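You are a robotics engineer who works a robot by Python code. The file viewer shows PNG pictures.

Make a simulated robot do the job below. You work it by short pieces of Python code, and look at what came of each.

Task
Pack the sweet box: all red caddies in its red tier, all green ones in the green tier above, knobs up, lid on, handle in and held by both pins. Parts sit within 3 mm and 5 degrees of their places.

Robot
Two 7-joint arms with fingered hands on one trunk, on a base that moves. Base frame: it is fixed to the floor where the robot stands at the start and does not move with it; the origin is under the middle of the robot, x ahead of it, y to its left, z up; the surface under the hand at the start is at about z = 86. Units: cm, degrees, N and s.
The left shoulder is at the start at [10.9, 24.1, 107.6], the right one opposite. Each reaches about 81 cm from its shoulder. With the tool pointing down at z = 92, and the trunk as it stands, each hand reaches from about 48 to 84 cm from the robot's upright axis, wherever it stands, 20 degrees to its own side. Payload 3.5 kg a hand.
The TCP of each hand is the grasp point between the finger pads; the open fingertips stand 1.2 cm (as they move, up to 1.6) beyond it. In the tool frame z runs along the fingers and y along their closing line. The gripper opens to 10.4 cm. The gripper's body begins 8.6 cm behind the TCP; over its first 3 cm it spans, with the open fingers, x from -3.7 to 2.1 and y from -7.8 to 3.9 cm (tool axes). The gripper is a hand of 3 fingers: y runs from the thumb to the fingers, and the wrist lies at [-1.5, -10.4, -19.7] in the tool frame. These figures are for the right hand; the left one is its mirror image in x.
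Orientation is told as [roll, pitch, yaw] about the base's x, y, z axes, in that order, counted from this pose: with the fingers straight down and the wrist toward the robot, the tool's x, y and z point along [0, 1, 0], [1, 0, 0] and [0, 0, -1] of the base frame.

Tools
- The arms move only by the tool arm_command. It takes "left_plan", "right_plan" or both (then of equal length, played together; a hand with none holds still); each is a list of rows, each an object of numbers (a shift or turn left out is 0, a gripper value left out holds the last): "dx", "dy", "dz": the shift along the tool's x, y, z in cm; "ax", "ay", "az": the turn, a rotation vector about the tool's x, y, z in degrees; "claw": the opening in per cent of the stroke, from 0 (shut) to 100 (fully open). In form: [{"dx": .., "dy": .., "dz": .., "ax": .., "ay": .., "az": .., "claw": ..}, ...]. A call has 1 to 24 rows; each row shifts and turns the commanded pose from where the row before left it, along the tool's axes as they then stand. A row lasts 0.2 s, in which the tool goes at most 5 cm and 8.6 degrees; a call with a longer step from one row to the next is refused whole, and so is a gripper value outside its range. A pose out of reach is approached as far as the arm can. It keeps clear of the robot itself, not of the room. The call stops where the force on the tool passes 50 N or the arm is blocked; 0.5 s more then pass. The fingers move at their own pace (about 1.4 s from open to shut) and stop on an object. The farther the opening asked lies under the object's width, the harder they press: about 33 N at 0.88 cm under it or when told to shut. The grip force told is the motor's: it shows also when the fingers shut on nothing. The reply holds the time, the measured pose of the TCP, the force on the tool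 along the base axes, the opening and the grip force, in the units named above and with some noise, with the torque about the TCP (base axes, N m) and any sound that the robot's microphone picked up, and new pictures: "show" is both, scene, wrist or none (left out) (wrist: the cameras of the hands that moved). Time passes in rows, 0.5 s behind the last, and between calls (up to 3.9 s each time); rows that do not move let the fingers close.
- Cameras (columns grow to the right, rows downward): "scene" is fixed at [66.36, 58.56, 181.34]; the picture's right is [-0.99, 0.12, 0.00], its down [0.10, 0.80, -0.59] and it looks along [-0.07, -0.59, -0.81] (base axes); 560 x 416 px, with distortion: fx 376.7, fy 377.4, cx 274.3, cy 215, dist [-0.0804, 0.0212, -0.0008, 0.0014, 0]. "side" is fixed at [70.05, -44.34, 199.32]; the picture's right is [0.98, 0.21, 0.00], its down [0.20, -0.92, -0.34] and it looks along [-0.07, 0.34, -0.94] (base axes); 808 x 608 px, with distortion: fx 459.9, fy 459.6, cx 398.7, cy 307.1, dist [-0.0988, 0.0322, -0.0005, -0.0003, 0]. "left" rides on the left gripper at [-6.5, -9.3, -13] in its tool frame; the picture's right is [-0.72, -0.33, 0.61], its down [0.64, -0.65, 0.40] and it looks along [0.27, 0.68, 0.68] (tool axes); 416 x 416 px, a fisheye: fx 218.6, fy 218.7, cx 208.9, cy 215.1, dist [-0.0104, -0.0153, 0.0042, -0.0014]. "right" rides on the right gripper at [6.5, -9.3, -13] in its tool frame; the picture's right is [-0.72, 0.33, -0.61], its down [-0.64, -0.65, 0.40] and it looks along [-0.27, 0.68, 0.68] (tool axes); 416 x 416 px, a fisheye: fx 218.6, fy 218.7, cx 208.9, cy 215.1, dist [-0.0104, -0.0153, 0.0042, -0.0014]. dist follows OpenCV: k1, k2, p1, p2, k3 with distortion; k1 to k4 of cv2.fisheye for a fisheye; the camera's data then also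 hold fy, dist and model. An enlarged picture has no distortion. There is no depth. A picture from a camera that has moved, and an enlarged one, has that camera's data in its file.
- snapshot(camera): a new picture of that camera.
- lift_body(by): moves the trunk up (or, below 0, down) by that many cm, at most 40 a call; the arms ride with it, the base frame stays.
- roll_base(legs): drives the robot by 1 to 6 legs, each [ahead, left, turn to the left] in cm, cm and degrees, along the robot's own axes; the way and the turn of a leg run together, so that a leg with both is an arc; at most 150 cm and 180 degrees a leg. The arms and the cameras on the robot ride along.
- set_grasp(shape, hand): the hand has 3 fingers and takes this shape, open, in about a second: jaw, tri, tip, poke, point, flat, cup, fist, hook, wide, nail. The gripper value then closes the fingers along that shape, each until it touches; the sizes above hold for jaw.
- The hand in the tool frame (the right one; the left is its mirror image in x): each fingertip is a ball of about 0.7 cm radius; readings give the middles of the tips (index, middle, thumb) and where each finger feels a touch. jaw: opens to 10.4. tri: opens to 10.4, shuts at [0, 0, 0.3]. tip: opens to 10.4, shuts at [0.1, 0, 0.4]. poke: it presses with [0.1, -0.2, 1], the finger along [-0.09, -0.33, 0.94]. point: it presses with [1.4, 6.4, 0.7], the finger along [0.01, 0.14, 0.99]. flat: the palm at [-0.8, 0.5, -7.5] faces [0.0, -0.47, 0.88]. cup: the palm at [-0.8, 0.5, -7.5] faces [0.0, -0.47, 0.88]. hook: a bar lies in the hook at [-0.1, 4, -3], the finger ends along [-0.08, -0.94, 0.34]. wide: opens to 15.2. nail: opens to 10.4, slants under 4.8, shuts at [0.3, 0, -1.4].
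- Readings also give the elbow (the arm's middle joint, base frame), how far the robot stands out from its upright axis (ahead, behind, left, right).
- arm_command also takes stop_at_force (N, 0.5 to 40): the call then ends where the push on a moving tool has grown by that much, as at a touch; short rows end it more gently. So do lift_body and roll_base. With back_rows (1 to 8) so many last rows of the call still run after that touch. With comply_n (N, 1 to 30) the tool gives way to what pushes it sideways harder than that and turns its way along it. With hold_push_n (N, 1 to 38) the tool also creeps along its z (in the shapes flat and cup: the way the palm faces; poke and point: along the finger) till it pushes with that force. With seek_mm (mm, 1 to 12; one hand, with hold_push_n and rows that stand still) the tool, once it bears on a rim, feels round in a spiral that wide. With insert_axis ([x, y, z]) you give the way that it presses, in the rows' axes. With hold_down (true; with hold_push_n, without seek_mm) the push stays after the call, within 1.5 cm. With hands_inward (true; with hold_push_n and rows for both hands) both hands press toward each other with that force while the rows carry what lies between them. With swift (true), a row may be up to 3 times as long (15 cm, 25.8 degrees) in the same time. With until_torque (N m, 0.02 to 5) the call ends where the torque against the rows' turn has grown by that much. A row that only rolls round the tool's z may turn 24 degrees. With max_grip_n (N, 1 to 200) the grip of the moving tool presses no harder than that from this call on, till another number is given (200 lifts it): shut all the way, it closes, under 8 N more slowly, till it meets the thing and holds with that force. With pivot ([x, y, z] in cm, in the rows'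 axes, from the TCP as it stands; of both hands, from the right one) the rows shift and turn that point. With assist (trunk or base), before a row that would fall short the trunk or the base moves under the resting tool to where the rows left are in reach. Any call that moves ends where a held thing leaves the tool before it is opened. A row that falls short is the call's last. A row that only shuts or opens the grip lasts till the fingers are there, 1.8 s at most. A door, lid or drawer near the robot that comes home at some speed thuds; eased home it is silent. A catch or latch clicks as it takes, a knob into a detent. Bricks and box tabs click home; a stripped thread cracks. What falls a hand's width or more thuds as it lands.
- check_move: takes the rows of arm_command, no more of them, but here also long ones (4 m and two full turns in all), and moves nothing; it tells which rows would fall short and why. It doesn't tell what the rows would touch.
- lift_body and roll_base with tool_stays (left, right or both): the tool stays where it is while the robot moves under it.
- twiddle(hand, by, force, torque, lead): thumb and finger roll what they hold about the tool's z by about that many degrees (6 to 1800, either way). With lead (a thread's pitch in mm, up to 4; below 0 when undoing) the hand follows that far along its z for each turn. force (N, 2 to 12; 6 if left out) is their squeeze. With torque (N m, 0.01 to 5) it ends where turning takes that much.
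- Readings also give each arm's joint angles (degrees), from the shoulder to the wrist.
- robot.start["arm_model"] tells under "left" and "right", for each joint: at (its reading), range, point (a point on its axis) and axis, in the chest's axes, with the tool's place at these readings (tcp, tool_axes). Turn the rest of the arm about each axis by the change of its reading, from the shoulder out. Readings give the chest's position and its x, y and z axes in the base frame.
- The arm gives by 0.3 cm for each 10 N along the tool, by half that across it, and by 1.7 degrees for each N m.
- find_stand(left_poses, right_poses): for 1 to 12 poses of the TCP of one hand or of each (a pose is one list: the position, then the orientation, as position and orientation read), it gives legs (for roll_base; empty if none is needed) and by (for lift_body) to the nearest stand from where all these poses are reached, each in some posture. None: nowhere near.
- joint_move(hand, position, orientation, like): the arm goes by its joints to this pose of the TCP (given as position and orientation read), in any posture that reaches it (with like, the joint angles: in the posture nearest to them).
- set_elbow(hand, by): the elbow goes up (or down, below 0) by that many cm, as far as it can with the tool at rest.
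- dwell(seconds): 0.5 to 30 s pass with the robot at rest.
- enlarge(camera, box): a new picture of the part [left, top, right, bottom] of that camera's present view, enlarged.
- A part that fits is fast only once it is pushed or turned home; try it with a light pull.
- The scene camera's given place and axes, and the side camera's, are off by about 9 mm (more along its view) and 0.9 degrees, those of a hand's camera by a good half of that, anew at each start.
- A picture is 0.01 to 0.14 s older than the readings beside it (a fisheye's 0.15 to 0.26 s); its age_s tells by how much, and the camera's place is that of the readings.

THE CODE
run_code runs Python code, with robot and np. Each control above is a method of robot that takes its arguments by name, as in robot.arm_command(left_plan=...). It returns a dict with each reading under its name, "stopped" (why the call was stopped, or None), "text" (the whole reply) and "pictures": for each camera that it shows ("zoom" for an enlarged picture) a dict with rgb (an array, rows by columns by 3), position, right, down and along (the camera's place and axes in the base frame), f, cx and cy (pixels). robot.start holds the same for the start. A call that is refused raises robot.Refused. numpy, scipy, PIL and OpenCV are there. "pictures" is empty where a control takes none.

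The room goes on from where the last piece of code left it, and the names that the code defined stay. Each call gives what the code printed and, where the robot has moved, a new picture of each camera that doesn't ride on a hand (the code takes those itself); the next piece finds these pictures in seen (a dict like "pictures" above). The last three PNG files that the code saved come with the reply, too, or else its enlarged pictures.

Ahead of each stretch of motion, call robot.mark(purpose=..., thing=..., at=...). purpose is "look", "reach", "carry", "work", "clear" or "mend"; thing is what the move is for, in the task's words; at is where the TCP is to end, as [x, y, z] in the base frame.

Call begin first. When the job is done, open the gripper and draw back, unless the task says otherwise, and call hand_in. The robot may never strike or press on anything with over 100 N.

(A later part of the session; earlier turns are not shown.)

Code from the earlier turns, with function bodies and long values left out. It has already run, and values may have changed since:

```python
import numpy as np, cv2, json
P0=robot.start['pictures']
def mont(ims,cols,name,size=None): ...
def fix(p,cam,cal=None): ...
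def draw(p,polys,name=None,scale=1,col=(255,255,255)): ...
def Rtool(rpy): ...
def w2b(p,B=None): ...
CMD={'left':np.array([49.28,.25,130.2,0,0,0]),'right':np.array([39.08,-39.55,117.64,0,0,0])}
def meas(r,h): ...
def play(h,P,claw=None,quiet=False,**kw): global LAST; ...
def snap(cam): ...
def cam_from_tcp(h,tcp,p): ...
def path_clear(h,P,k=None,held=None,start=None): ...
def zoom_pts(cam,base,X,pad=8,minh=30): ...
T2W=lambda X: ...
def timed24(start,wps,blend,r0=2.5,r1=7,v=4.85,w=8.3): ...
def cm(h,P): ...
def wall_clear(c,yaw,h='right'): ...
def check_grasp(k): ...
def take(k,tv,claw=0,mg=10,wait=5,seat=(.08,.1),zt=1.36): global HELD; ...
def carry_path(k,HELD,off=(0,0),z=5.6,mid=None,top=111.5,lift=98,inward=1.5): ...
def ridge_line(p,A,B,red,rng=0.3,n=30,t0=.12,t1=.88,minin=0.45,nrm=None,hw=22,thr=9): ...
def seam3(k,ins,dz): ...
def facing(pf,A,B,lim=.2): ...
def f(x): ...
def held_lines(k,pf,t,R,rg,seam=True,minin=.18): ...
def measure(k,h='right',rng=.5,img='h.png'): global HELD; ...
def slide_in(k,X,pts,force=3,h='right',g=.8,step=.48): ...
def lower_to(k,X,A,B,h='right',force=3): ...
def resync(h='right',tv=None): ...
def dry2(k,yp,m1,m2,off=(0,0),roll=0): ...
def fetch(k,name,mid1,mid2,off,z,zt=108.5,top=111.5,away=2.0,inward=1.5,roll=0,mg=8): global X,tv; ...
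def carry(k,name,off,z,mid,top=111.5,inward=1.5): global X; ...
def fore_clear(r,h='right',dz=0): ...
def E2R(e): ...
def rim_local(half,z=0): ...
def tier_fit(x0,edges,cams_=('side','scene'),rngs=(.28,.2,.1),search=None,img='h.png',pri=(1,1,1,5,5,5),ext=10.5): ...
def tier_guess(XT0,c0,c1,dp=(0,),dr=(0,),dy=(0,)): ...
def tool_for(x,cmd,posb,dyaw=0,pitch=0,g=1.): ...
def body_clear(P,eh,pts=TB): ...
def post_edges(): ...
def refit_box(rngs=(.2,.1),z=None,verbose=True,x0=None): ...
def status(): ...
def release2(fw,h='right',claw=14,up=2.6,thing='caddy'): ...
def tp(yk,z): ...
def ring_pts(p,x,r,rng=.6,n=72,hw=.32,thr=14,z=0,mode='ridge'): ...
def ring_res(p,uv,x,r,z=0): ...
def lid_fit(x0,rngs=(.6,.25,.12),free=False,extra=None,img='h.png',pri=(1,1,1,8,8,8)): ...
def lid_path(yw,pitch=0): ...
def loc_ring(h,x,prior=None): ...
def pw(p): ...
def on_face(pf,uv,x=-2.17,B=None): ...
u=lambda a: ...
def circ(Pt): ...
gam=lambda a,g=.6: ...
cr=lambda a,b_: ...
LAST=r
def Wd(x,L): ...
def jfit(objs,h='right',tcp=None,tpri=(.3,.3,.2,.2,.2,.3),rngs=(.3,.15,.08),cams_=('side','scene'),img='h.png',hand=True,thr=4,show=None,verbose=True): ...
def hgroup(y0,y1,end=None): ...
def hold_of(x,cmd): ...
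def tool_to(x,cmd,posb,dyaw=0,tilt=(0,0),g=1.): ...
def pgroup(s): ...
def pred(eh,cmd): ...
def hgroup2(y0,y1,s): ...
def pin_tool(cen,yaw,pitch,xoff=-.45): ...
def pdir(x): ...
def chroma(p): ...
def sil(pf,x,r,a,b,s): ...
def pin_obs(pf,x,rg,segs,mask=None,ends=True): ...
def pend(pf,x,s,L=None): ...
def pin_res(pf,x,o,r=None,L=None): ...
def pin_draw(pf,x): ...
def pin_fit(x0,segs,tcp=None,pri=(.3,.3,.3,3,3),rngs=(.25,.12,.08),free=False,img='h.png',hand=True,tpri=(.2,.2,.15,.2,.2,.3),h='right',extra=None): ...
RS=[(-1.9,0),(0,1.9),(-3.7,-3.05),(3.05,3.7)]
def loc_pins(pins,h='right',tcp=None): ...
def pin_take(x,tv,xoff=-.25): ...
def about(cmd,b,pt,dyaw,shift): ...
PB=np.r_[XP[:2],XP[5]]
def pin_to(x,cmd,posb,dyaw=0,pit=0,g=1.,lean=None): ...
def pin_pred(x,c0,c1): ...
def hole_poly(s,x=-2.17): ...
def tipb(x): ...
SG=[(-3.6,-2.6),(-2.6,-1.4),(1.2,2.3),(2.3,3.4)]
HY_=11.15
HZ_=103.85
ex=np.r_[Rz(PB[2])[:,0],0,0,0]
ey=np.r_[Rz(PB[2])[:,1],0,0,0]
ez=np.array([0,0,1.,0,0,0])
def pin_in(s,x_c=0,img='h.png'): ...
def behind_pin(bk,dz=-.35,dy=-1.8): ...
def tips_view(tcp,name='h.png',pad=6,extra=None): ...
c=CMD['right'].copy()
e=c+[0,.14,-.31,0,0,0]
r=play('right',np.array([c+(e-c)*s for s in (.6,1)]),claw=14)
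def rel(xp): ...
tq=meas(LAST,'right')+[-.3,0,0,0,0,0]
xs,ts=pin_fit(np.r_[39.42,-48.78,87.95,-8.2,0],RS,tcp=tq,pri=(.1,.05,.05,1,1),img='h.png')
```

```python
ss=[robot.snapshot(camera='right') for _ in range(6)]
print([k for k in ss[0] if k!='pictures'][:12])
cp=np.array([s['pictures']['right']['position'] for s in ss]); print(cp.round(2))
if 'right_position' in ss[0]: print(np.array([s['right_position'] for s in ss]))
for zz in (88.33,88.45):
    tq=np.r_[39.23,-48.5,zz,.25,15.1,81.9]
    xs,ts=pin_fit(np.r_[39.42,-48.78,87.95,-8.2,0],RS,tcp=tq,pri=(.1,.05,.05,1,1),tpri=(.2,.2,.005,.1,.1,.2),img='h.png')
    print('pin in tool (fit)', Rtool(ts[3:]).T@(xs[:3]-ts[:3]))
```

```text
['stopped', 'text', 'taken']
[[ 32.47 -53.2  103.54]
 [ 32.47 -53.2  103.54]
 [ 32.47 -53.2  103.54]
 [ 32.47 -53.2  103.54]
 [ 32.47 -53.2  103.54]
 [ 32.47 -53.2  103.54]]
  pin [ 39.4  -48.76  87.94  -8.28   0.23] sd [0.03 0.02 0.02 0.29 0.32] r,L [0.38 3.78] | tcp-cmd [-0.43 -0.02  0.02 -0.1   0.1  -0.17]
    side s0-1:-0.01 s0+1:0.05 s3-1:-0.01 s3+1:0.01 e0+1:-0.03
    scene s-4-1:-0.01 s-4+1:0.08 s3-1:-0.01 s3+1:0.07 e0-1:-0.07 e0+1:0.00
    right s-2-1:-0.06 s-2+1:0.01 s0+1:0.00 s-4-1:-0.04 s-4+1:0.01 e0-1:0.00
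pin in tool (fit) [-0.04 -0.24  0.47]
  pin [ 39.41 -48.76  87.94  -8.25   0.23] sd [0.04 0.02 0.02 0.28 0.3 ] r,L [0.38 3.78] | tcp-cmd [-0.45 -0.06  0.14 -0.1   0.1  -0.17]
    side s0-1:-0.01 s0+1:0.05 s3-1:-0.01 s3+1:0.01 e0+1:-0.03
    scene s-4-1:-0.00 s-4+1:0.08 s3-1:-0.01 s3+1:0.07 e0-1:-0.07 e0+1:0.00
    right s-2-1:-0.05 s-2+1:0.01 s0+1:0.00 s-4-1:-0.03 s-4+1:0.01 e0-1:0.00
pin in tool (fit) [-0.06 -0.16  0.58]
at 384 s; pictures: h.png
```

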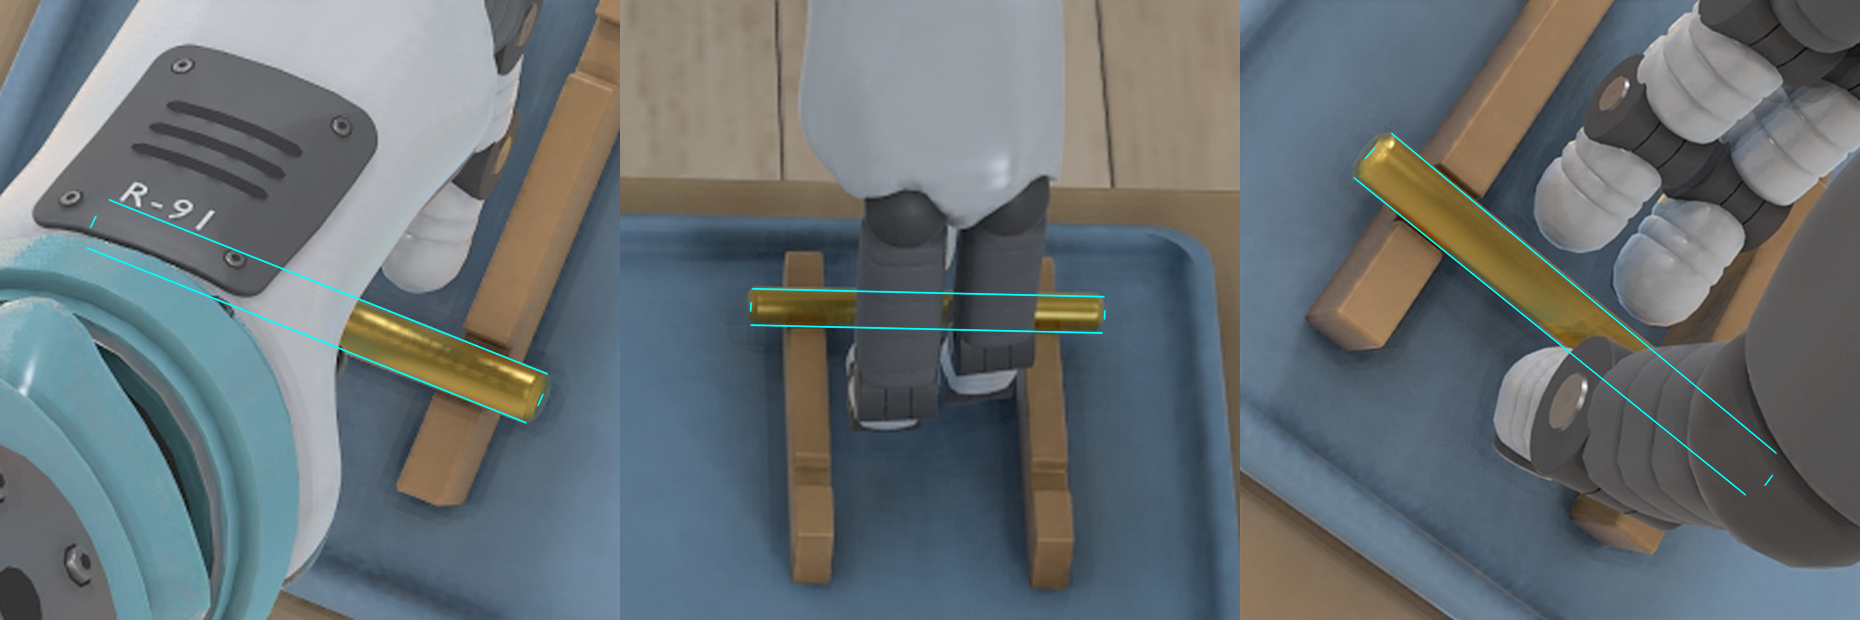

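```python
e=CMD['right'].copy()
r=play('right',np.array([e]*4),claw=0,max_grip_n=5)
print(r.get('right_touch'),r['right_fingertips'])
tq=meas(LAST,'right')+[-.3,0,0,0,0,0]
xs,ts=pin_fit(np.r_[39.42,-48.78,87.95,-8.2,0],RS,tcp=tq,pri=(.2,.2,.2,3,3),tpri=(.2,.2,.02,.1,.1,.2),img='h.png')
print('pin in tool (fit)', Rtool(ts[3:]).T@(xs[:3]-ts[:3]))
```

```text
right t 385.3 stop None | pos [39.61, -48.43, 88.37] [0.2, 15.2, 81.9] err [-0.24 -0.05  0.06 -0.15  0.2  -0.2 ] 
   F [0.0, -0.5, 1.8] T [0.01, 0.0, 0.04] open 0.32 grip 5.5 elbow [24.65, -33.86, 121.5] q [59.9, 75.3, -97.3, 32.2, 139.7, -76.8, -133.8]
    {'left_mean force': [-0.02, -0.08, -0.04], 'right_mean force': [-0.08, -0.34, 0.54], 'right_touch': [[0.9, 0.3, 0.27], [-0.85, 0.27, 0.43], [-0.05, -0.43, 0.46]], "right joints allow a turn about the tool's z of": [90.0, -10.0]}
[[0.9, 0.3, 0.27], [-0.85, 0.27, 0.43], [-0.05, -0.43, 0.46]] [[0.86, 0.88, 0.36], [-0.77, 0.82, 0.36], [-0.01, -0.93, 0.35]]
  pin [ 39.39 -48.74  87.95  -8.66   0.39] sd [0.04 0.03 0.03 0.46 0.44] r,L [0.38 3.78] | tcp-cmd [-0.5  -0.21  0.06 -0.15  0.2  -0.18]
    side s0-1:-0.04 s0+1:0.02 s3-1:-0.01 s3+1:0.02 e0+1:-0.04
    scene s-4-1:-0.08 s-4+1:0.01 s3-1:-0.01 s3+1:0.07 e0-1:-0.06 e0+1:0.00
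    right s-2-1:-0.01 s-2+1:0.05 s-4-1:-0.03 s-4+1:0.01 e0-1:0.00
pin in tool (fit) [-0.07 -0.02  0.44]
at 385 s; pictures: scene, side, h.png
```

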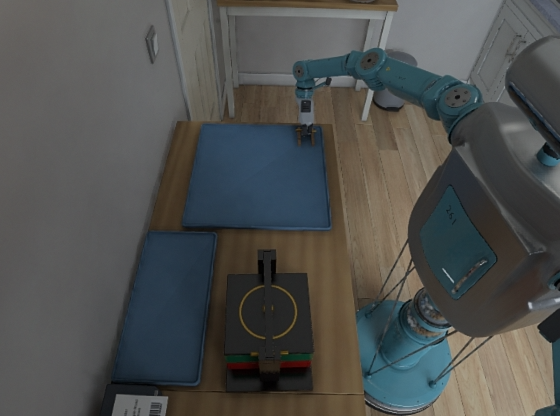

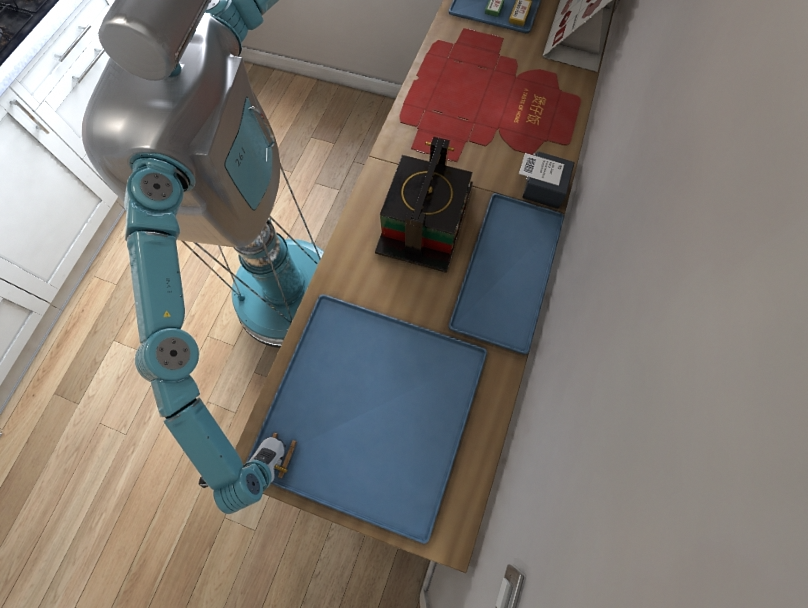

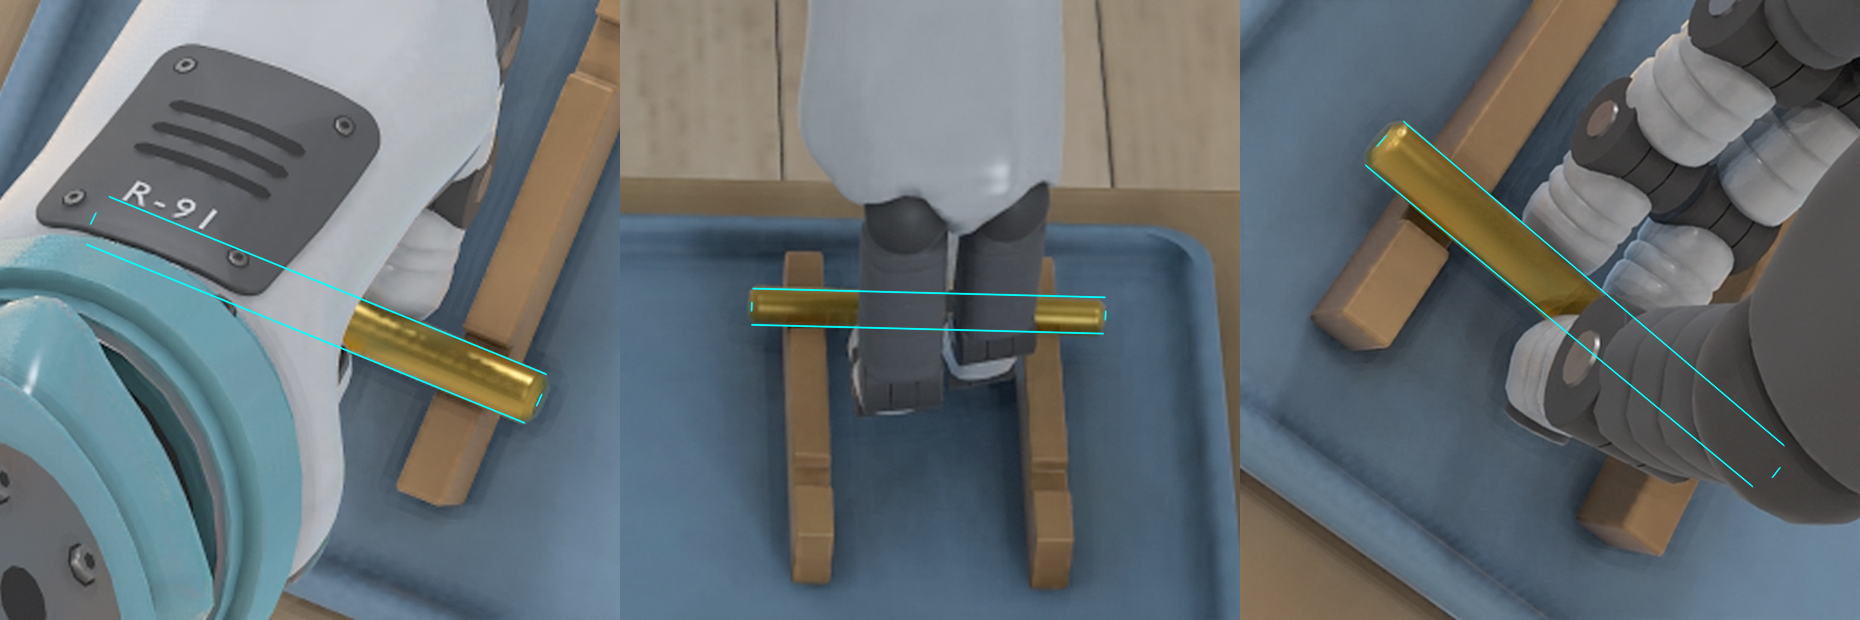

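```python
c=CMD['right'].copy(); xc=xs.copy(); xc[:3]+=[.7,.1,0]
H=pin_to(xc,c,[-7.0,-HY_,HZ_],lean=10); print(H)
wps=[c+[0,0,3,0,0,0],c+[1.0,2.5,7,0,0,0],np.r_[46.5,-22,103,0,12,H[5]-1],H+[-2.6,-7,1.5,0,0,0],H-ex*1.5,H]
P=timed24(c,wps,2.5,r0=4.5,r1=7); print(len(P),cm('right',P),path_clear('right',P)); print(P.round(1))
xH=pin_pred(xc,c,H); print(xH,tipb(xH))
```

```text
[ 53.98  14.15 104.23  -0.12   9.99  85.3 ]
20 every row is in reach (np.float64(4.18), None)
[[ 39.8 -48.4  89.3   0.4  15.   82.1]
 [ 39.9 -48.2  91.2   0.4  15.   82.1]
 [ 40.5 -46.9  93.7   0.3  15.   82.1]
 [ 41.3 -43.9  95.9   0.3  14.7  82.3]
 [ 42.4 -39.4  97.4   0.3  14.2  82.7]
 [ 43.4 -34.9  98.8   0.2  13.6  83.1]
 [ 44.5 -30.4 100.3   0.1  13.1  83.5]
 [ 45.6 -25.9 101.7   0.1  12.5  83.9]
 [ 46.6 -21.3 103.    0.   12.   84.3]
 [ 47.4 -16.6 103.5  -0.   11.6  84.5]
 [ 48.2 -11.8 104.   -0.   11.3  84.7]
 [ 49.   -7.1 104.4  -0.1  11.   84.8]
 [ 49.8  -2.3 104.8  -0.1  10.6  85. ]
 [ 50.5   2.1 105.3  -0.1  10.3  85.1]
 [ 51.2   5.9 105.6  -0.1  10.1  85.3]
 [ 51.7   9.1 105.3  -0.1  10.   85.3]
 [ 52.1  11.6 104.8  -0.1  10.   85.3]
 [ 52.5  13.4 104.4  -0.1  10.   85.3]
 [ 53.3  14.2 104.2  -0.1  10.   85.3]
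 [ 54.   14.1 104.2  -0.1  10.   85.3]]
[ 54.25  13.94 103.85  -5.34   0.  ] [ -3.2  -11.15 103.85]
at 385 s; pictures: scene, side
```

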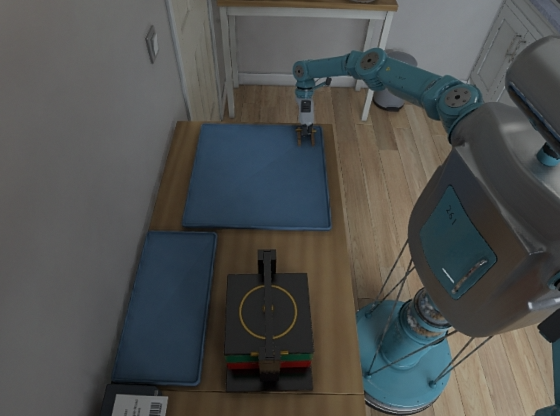

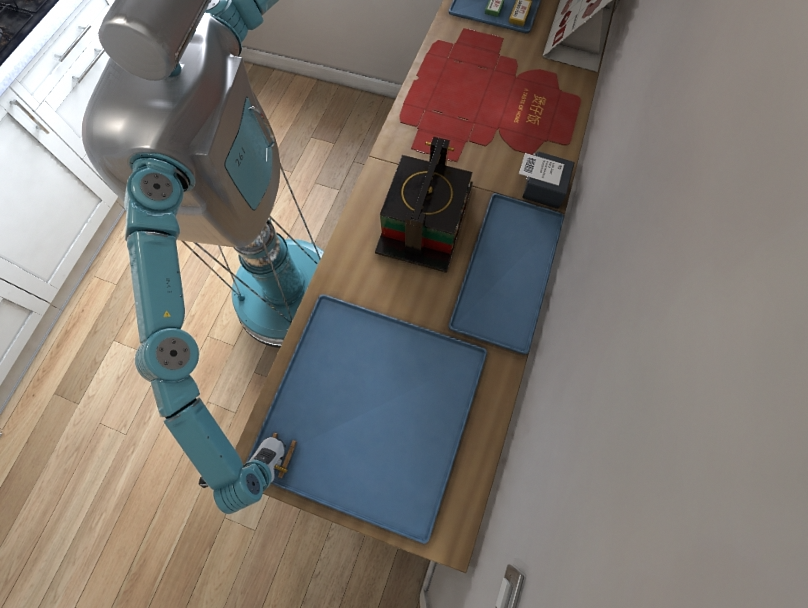

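```python
P=np.vstack([c+[0,0,.35,0,0,0],P])
robot.mark(purpose='carry',thing='second pin',at=H[:3].tolist())
r=play('right',P,claw=0)
print(r.get('right_touch'),r['right_opening'])
x1,t1=pin_fit(xH,SG,rngs=(.6,.3,.12,.08),pri=(.5,.4,.4,3,3),extra=[hole_poly(-1)],img='h.png')
print('centre',w2b(x1[:3],PB),'tip',tipb(x1),'yaw',x1[3]-PB[2],'in tool',Rtool(t1[3:]).T@(x1[:3]-t1[:3]))
```

```text
right t 389.9 stop None | pos [53.86, 14.04, 104.32] [-0.3, 10.2, 85.1] err [-0.12 -0.11  0.09 -0.18  0.21 -0.2 ] 
   F [-1.4, 0.5, -0.9] T [0.0, 0.0, 0.02] open 0.38 grip 4.9 elbow [41.81, -17.58, 125.74] q [89.5, 32.7, -87.8, 95.9, 94.0, -64.4, -18.8]
    {'right_touch': [[0.88, 0.34, 0.3], [-0.87, 0.36, 0.42], [0.04, -0.41, 0.29]], "right joints allow a turn about the tool's z of": [200.0, -130.0]}
[[0.88, 0.34, 0.3], [-0.87, 0.36, 0.42], [0.04, -0.41, 0.29]] 0.38
  pin [ 53.93  13.95 103.78  -7.71   0.38] sd [0.03 0.01 0.02 0.22 0.37] r,L [0.38 3.78] | tcp-cmd [-0.14 -0.14  0.1  -0.19  0.21 -0.17]
    side s-3-1:-0.00 s1-1:-0.01 s1+1:0.02 s2-1:-0.01 s2+1:0.01 e0+1:-0.02
    scene s-4-1:-0.01 s-4+1:0.01 s1+1:0.02 s2-1:-0.03 s2+1:0.00 e0-1:-0.00 e0+1:0.01
    right s-4-1:-0.00 s-4+1:0.00 s-3-1:-0.00 s-3+1:0.01 e0-1:-0.00
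centre [[ -7.31 -11.17 103.78]] tip [ -3.52 -11.33 103.75] yaw -2.3672030609688655 in tool [-0.09  0.04  0.55]
at 390 s; pictures: scene, side, h.png
```

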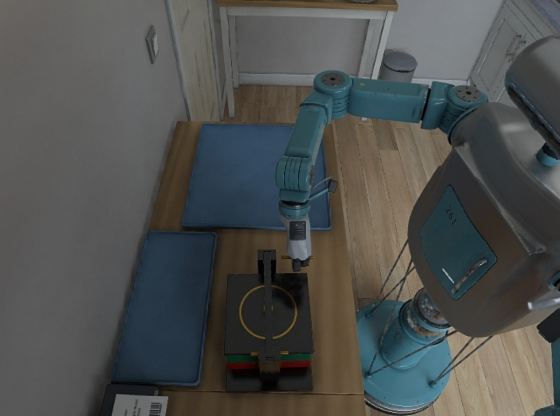

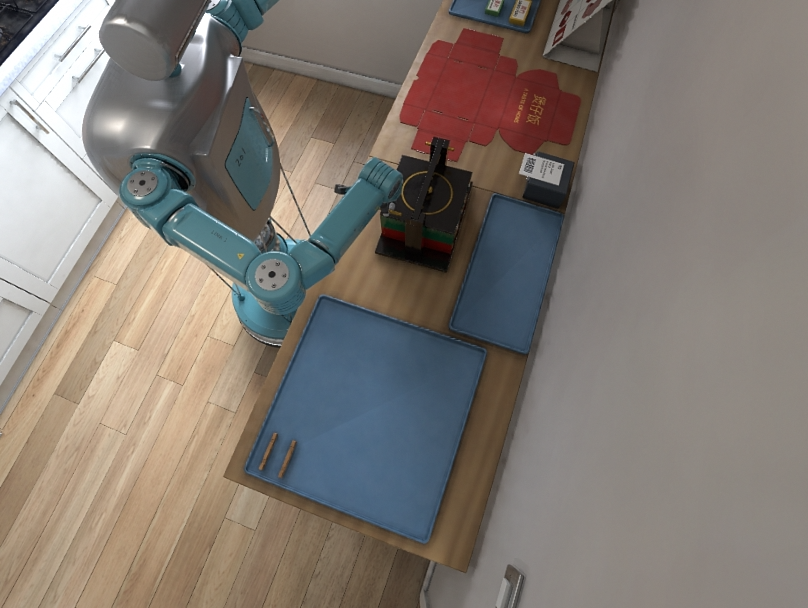

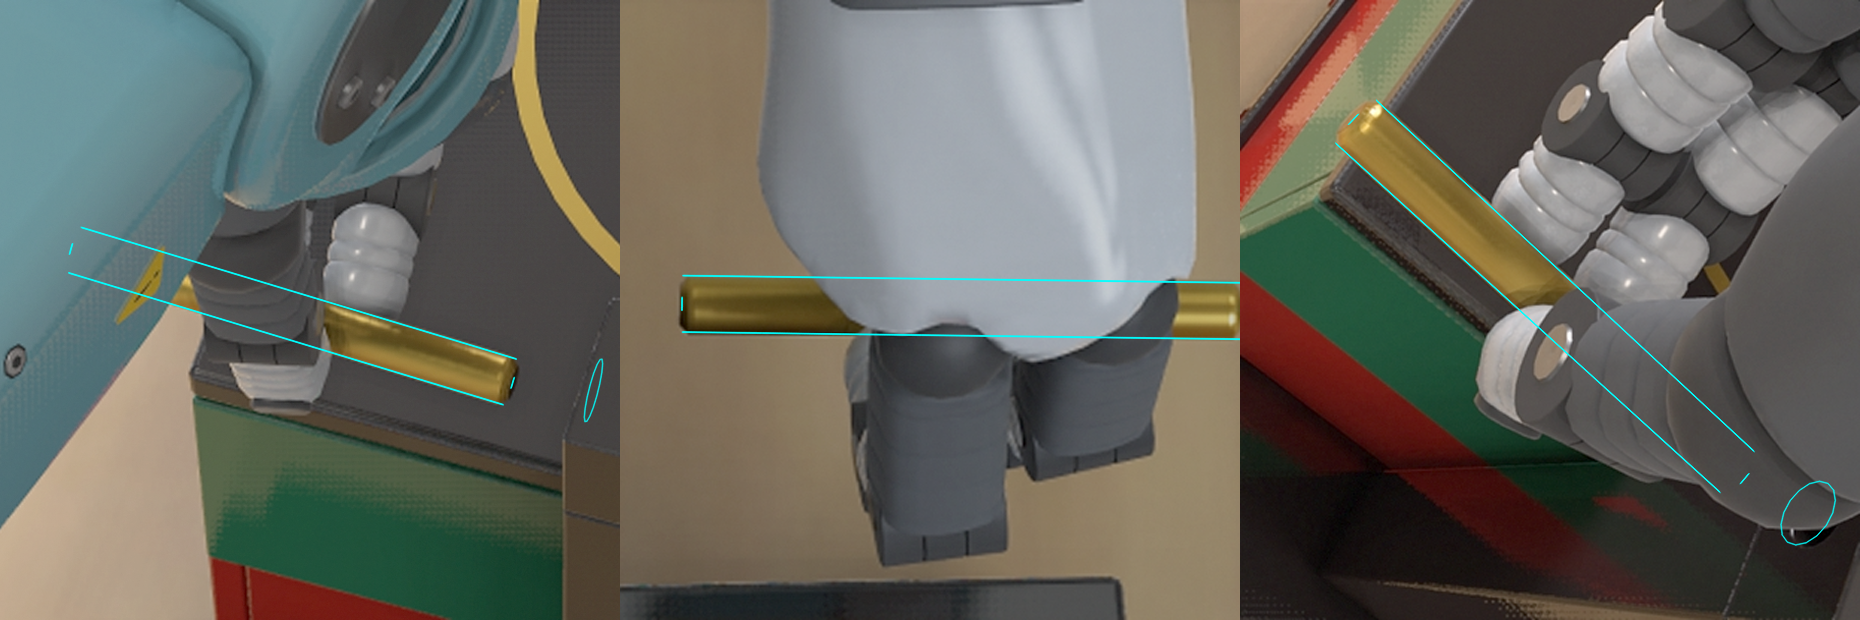

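```python
def post_lines(s):
    L=[pw(np.array([[-2.17,s*10.08,104.93],[-2.17,s*12.78,104.93],[2.17,s*12.78,104.93],[2.17,s*10.08,104.93],[-2.17,s*10.08,104.93]]))]
    return L+[hole_poly(s),hole_poly(s,2.17)]
ims=[]
for s in (-1,1):
    for c_ in ('side','scene'):
        L=post_lines(s); z=fix(zoom_pts(c_,P0[c_],np.vstack(L),pad=5,minh=24),c_); pf=dict(z); pf['rgb']=gam(pf['rgb'],.6)
        im=draw(pf,L,scale=700/pf['rgb'].shape[0],col=(0,255,255)); ims.append(im[:700,(im.shape[1]-900)//2:][:,:900])
mont(ims,2,'h.png')
bs=snap('right'); z=zoom_pts('right',bs,hole_poly(-1),pad=22); pf=dict(cam_from_tcp('right',t1,z)); pf['rgb']=gam(pf['rgb'],.45)
im=draw(pf,post_lines(-1),scale=2,col=(0,255,255)); im0=draw(pf,[],scale=2); mont([im,im0],2,'h2.png')
```

```text
at 390 s; pictures: h.png, h2.png
```

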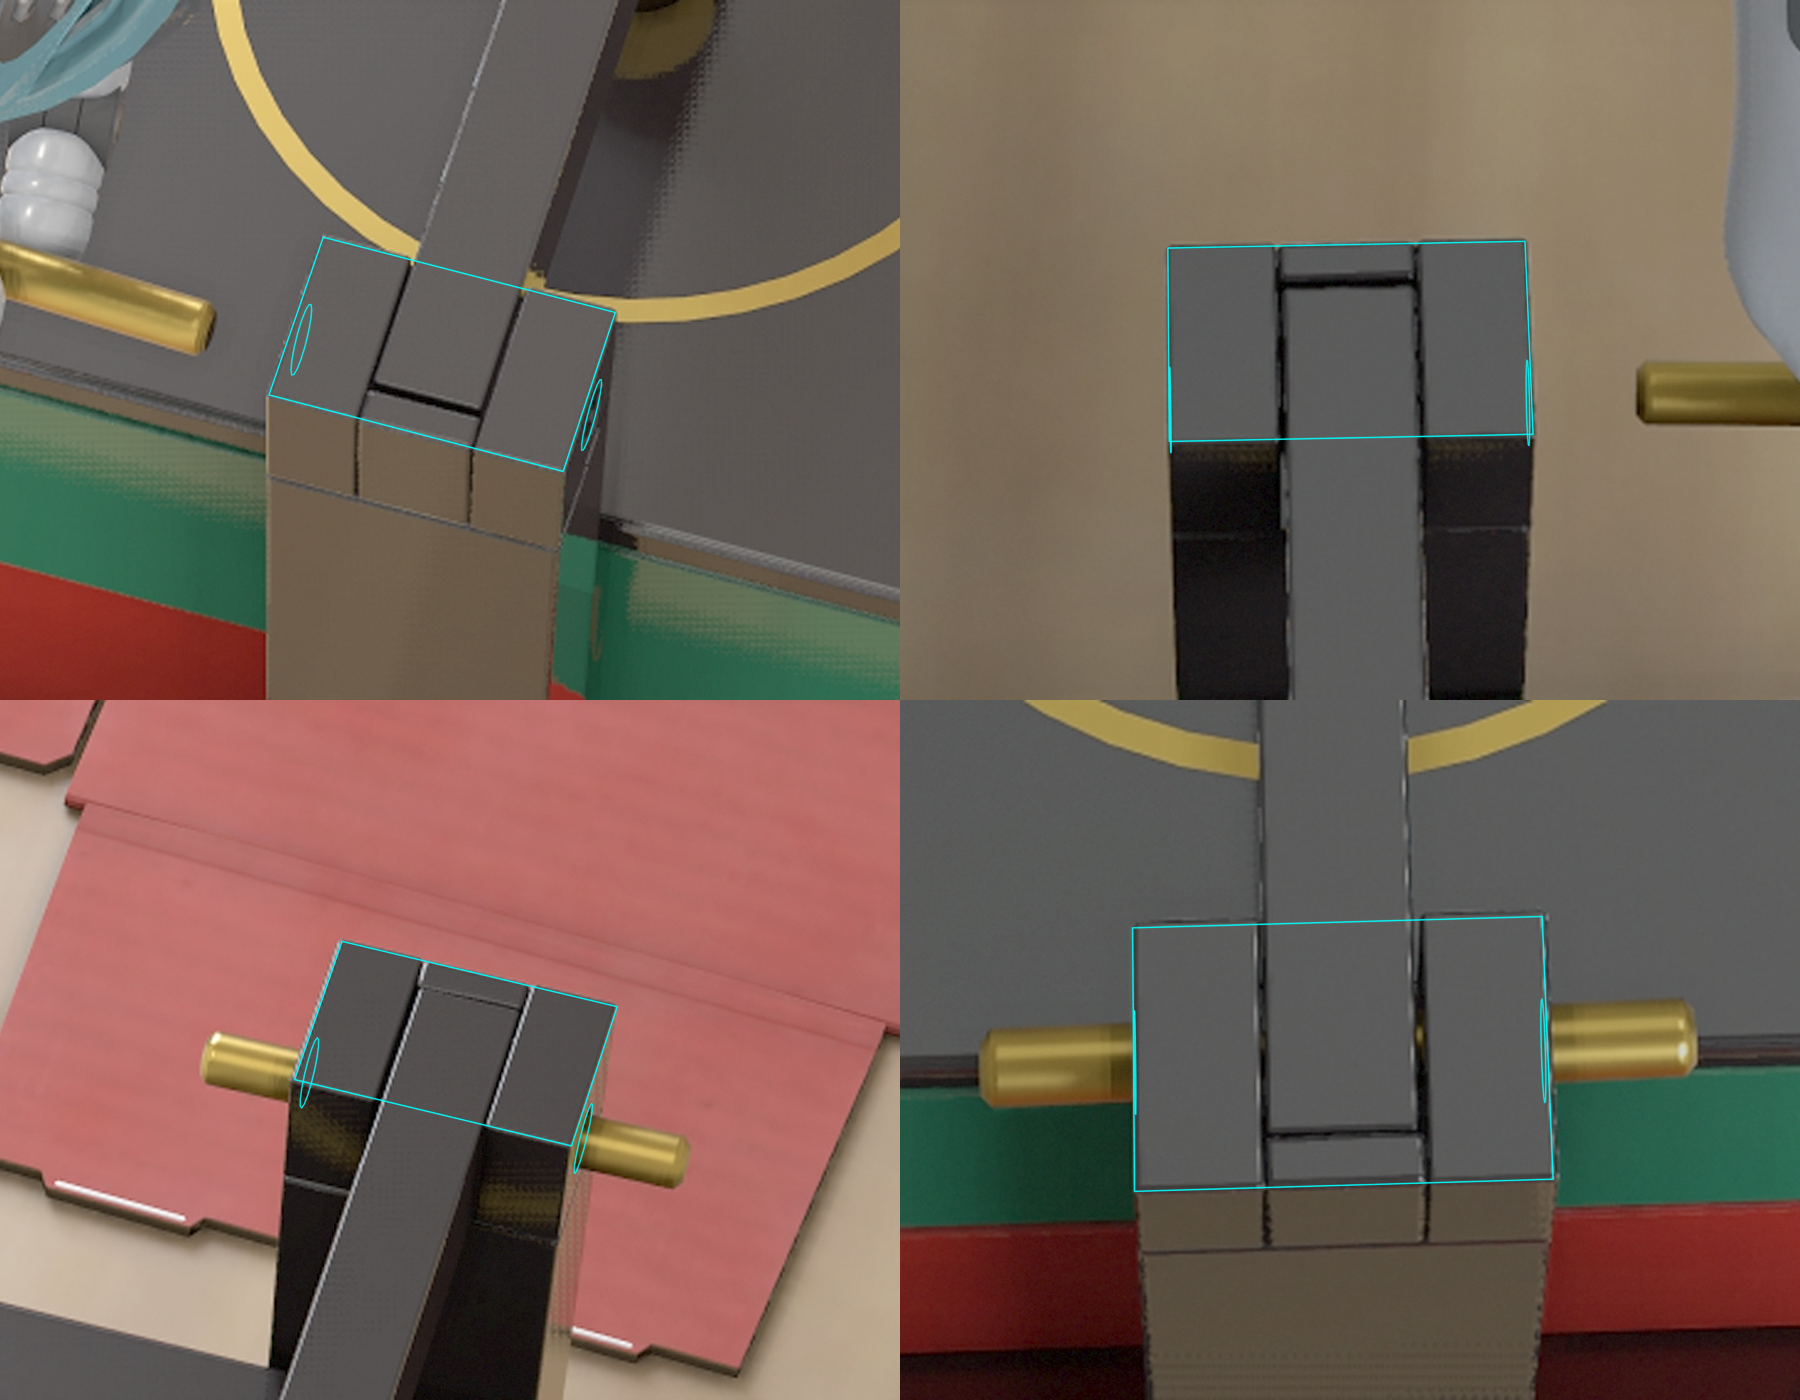

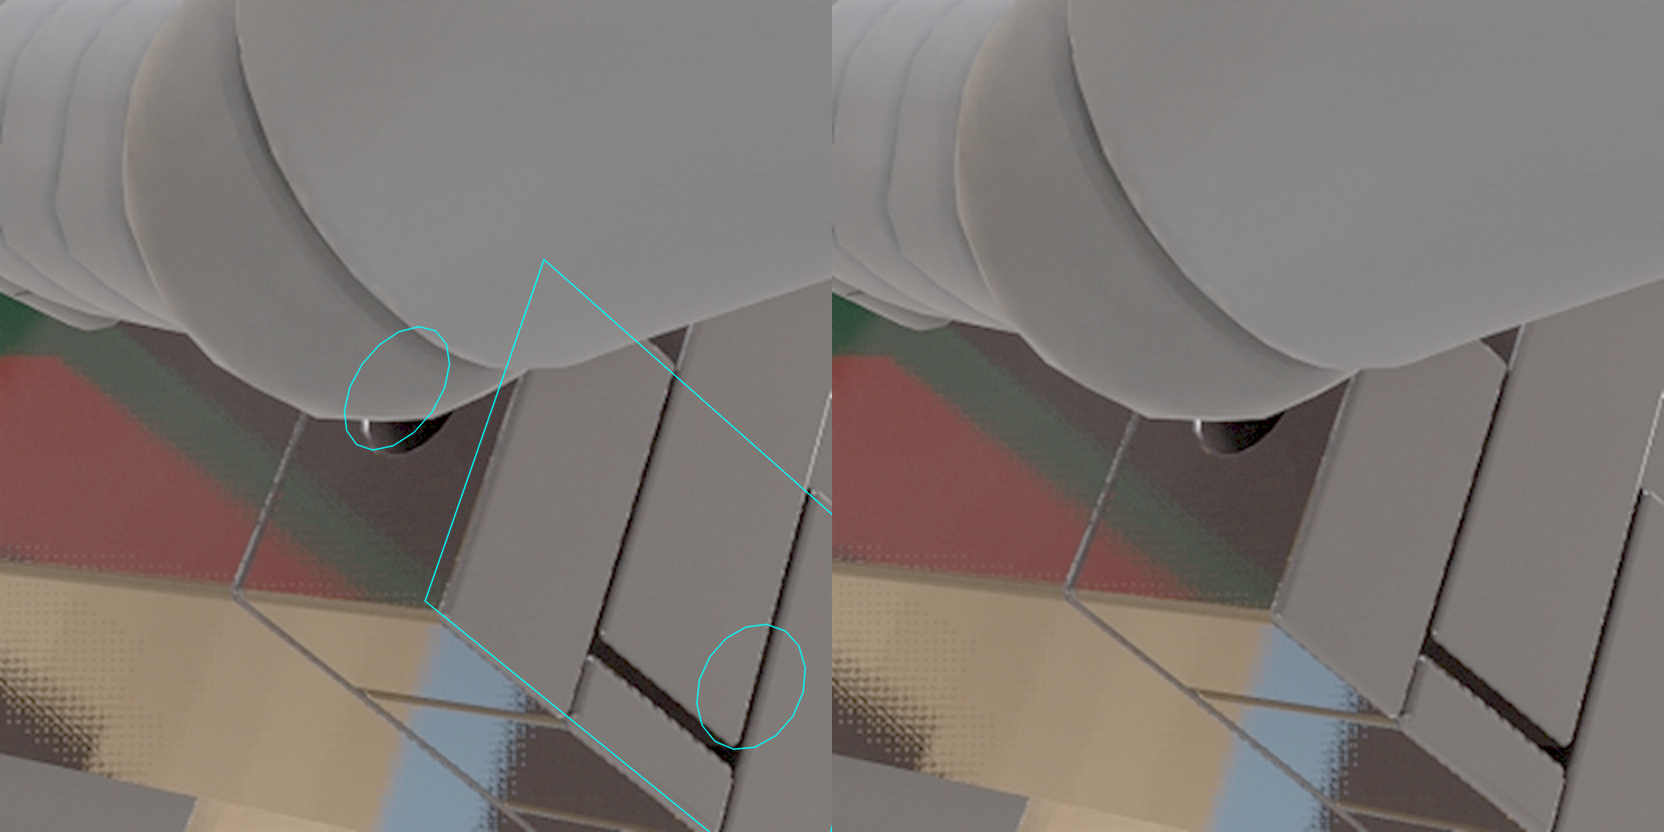

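```python
c=CMD['right'].copy(); TY,TZ=-11.12,103.87
e=pin_to(x1,c,[-6.27,TY,TZ]); print(e-c)
P=np.array([c+(e-c)*s for s in (.4,.75,1)])
robot.mark(purpose='work',thing='second pin',at=(e+ex*2.2)[:3].tolist())
r=play('right',P,claw=0,stop_at_force=3.2)
SG2=[(-3.6,-2.6),(-2.6,-1.4),(1.3,2.3),(2.3,3.3)]
x2,t2=pin_fit(pin_pred(x1,c,e),SG2,rngs=(.25,.12,.08),pri=(.3,.3,.3,2,2),extra=[hole_poly(-1)],img='h.png')
print('centre',w2b(x2[:3],PB),'tip',tipb(x2),'yaw',x2[3]-PB[2],'in tool',Rtool(t2[3:]).T@(x2[:3]-t2[:3]))
```

```text
[ 1.03 -0.04  0.09 -0.39  0.01  2.3 ]
right t 390.8 stop None | pos [54.94, 14.06, 104.41] [-0.7, 10.2, 87.6] err [-0.07 -0.04  0.09 -0.19  0.19 -0.  ] 
   F [-0.9, -0.1, -0.7] T [0.02, -0.02, -0.01] open 0.38 grip 4.8 elbow [42.11, -16.83, 125.61] q [89.2, 31.5, -87.0, 92.4, 95.7, -65.5, -24.2]
    {'right_touch': [[0.92, 0.39, 0.31], [-0.85, 0.33, 0.39], [0.05, -0.39, 0.25]], "right joints allow a turn about the tool's z of": [200.0, -90.0]}
  pin [ 54.94  13.86 103.92  -5.5    0.06] sd [0.04 0.01 0.02 0.23 0.38] r,L [0.38 3.78] | tcp-cmd [ 0.22 -0.17  0.09 -0.2   0.2   0.03]
    side s-3-1:-0.00 s1-1:-0.01 s1+1:0.02 s2-1:-0.01 s2+1:0.01 e0+1:-0.05
    scene s-4-1:-0.01 s-4+1:0.01 s1+1:0.02 s2-1:-0.03 s2+1:0.00 e0-1:-0.04 e0+1:-0.00
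    right s-4-1:0.00 s-4+1:0.00 s-3-1:-0.00 s-3+1:0.00
centre [[ -6.3  -11.16 103.92]] tip [ -2.5  -11.17 103.92] yaw -0.15318024300123856 in tool [0.29 0.   0.49]
at 391 s; pictures: scene, side, h.png
```

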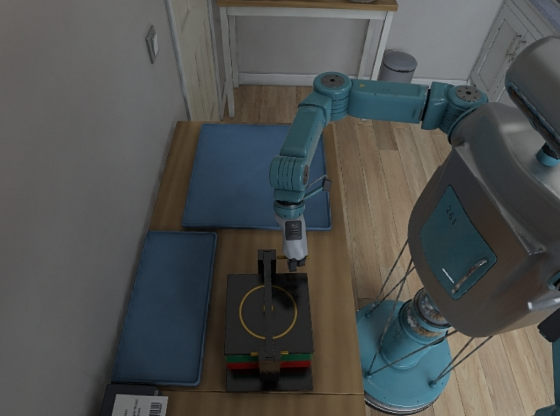

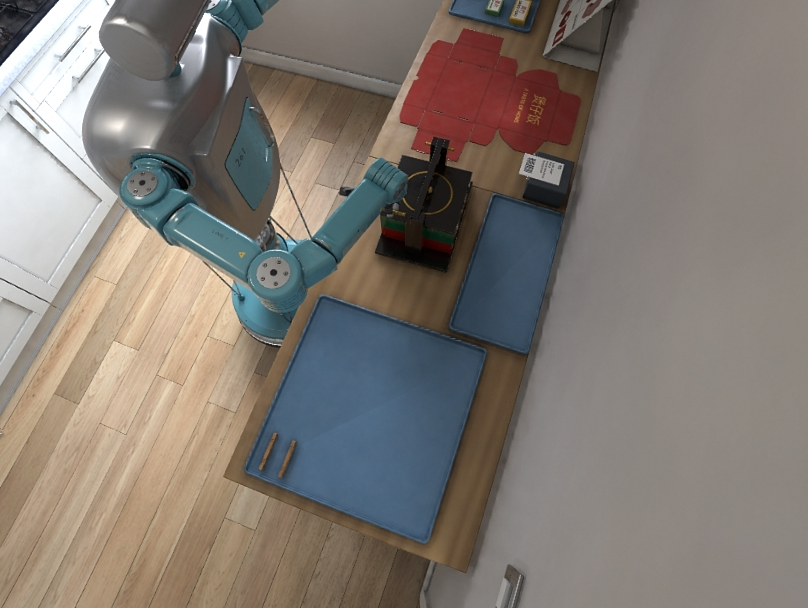

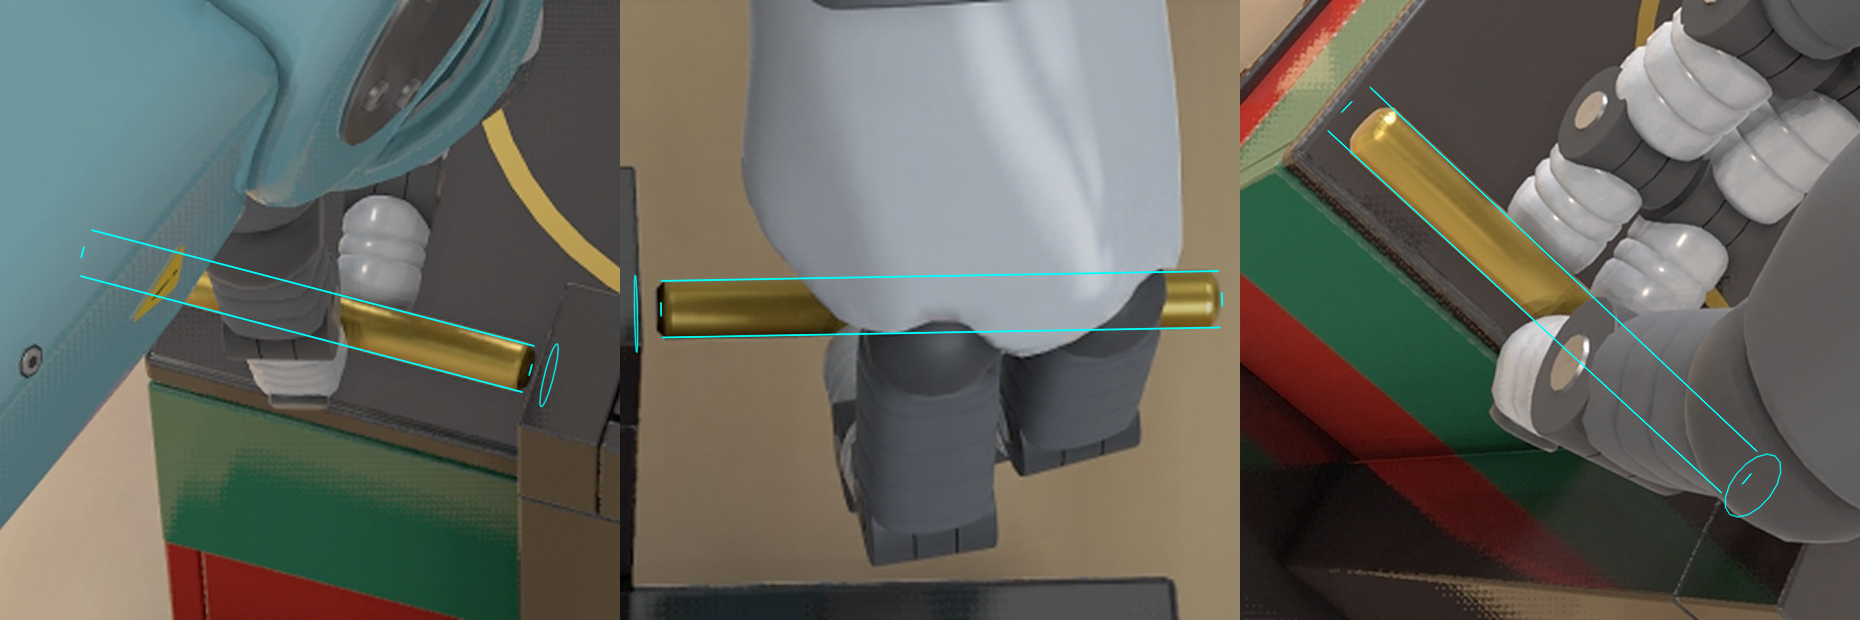

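```python
c=CMD['right'].copy(); co=ey*.04-ez*.04
P=np.array([c+co+ex*d for d in (.12,.3,.5,.75,1.05,1.35,1.65,1.95,2.2)])
r=play('right',P,claw=0,stop_at_force=3.2)
print(r.get('right_touch'))
x3,t3=pin_fit(pin_pred(x2,c,CMD['right']),[(-3.6,-2.6),(-2.6,-1.4)],tcp=meas(LAST,'right')+[0,-.1,0,0,0,0],rngs=(.25,.12,.08),pri=(.3,.2,.2,1.5,1.5),extra=[hole_poly(-1)],img='h.png')
print('centre',w2b(x3[:3],PB),'tip',tipb(x3),'yaw',x3[3]-PB[2],'in tool',Rtool(t3[3:]).T@(x3[:3]-t3[:3]),'tcp',w2b(t3[:3],PB))
```

```text
right t 392.9 stop None | pos [57.17, 13.79, 104.28] [-0.6, 10.3, 87.5] err [-0.04 -0.15  0.   -0.09  0.29 -0.1 ] 
   F [0.4, -0.7, 0.1] T [-0.02, 0.0, 0.0] open 0.43 grip 5.2 elbow [42.23, -16.33, 125.65] q [88.8, 29.5, -86.1, 86.0, 97.1, -66.8, -28.9]
    {'right_touch': [[0.83, 0.38, 0.37], [-0.82, 0.32, 0.3], [-0.08, -0.49, 0.26]], "right joints allow a turn about the tool's z of": [200.0, -70.0]}
[[0.83, 0.38, 0.37], [-0.82, 0.32, 0.3], [-0.08, -0.49, 0.26]]
  pin [ 57.18  13.64 103.8   -5.66   0.01] sd [0.05 0.1  0.15 0.85 1.27] r,L [0.38 3.78] | tcp-cmd [-0.11 -0.21  0.04 -0.09  0.29 -0.1 ]
    side 
    scene s-4-1:-0.01 s-4+1:0.01 e0-1:0.00
    right s-4-1:-0.00 s-4+1:0.00 s-3-1:-0.00 s-3+1:0.01 e0-1:-0.00
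centre [[ -4.05 -11.18 103.8 ]] tip [ -0.25 -11.2  103.8 ] yaw -0.3146337201280751 in tool [-0.08  0.01  0.53] tcp [[ -4.14 -11.09 104.32]]
at 393 s; pictures: scene, side, h.png
```

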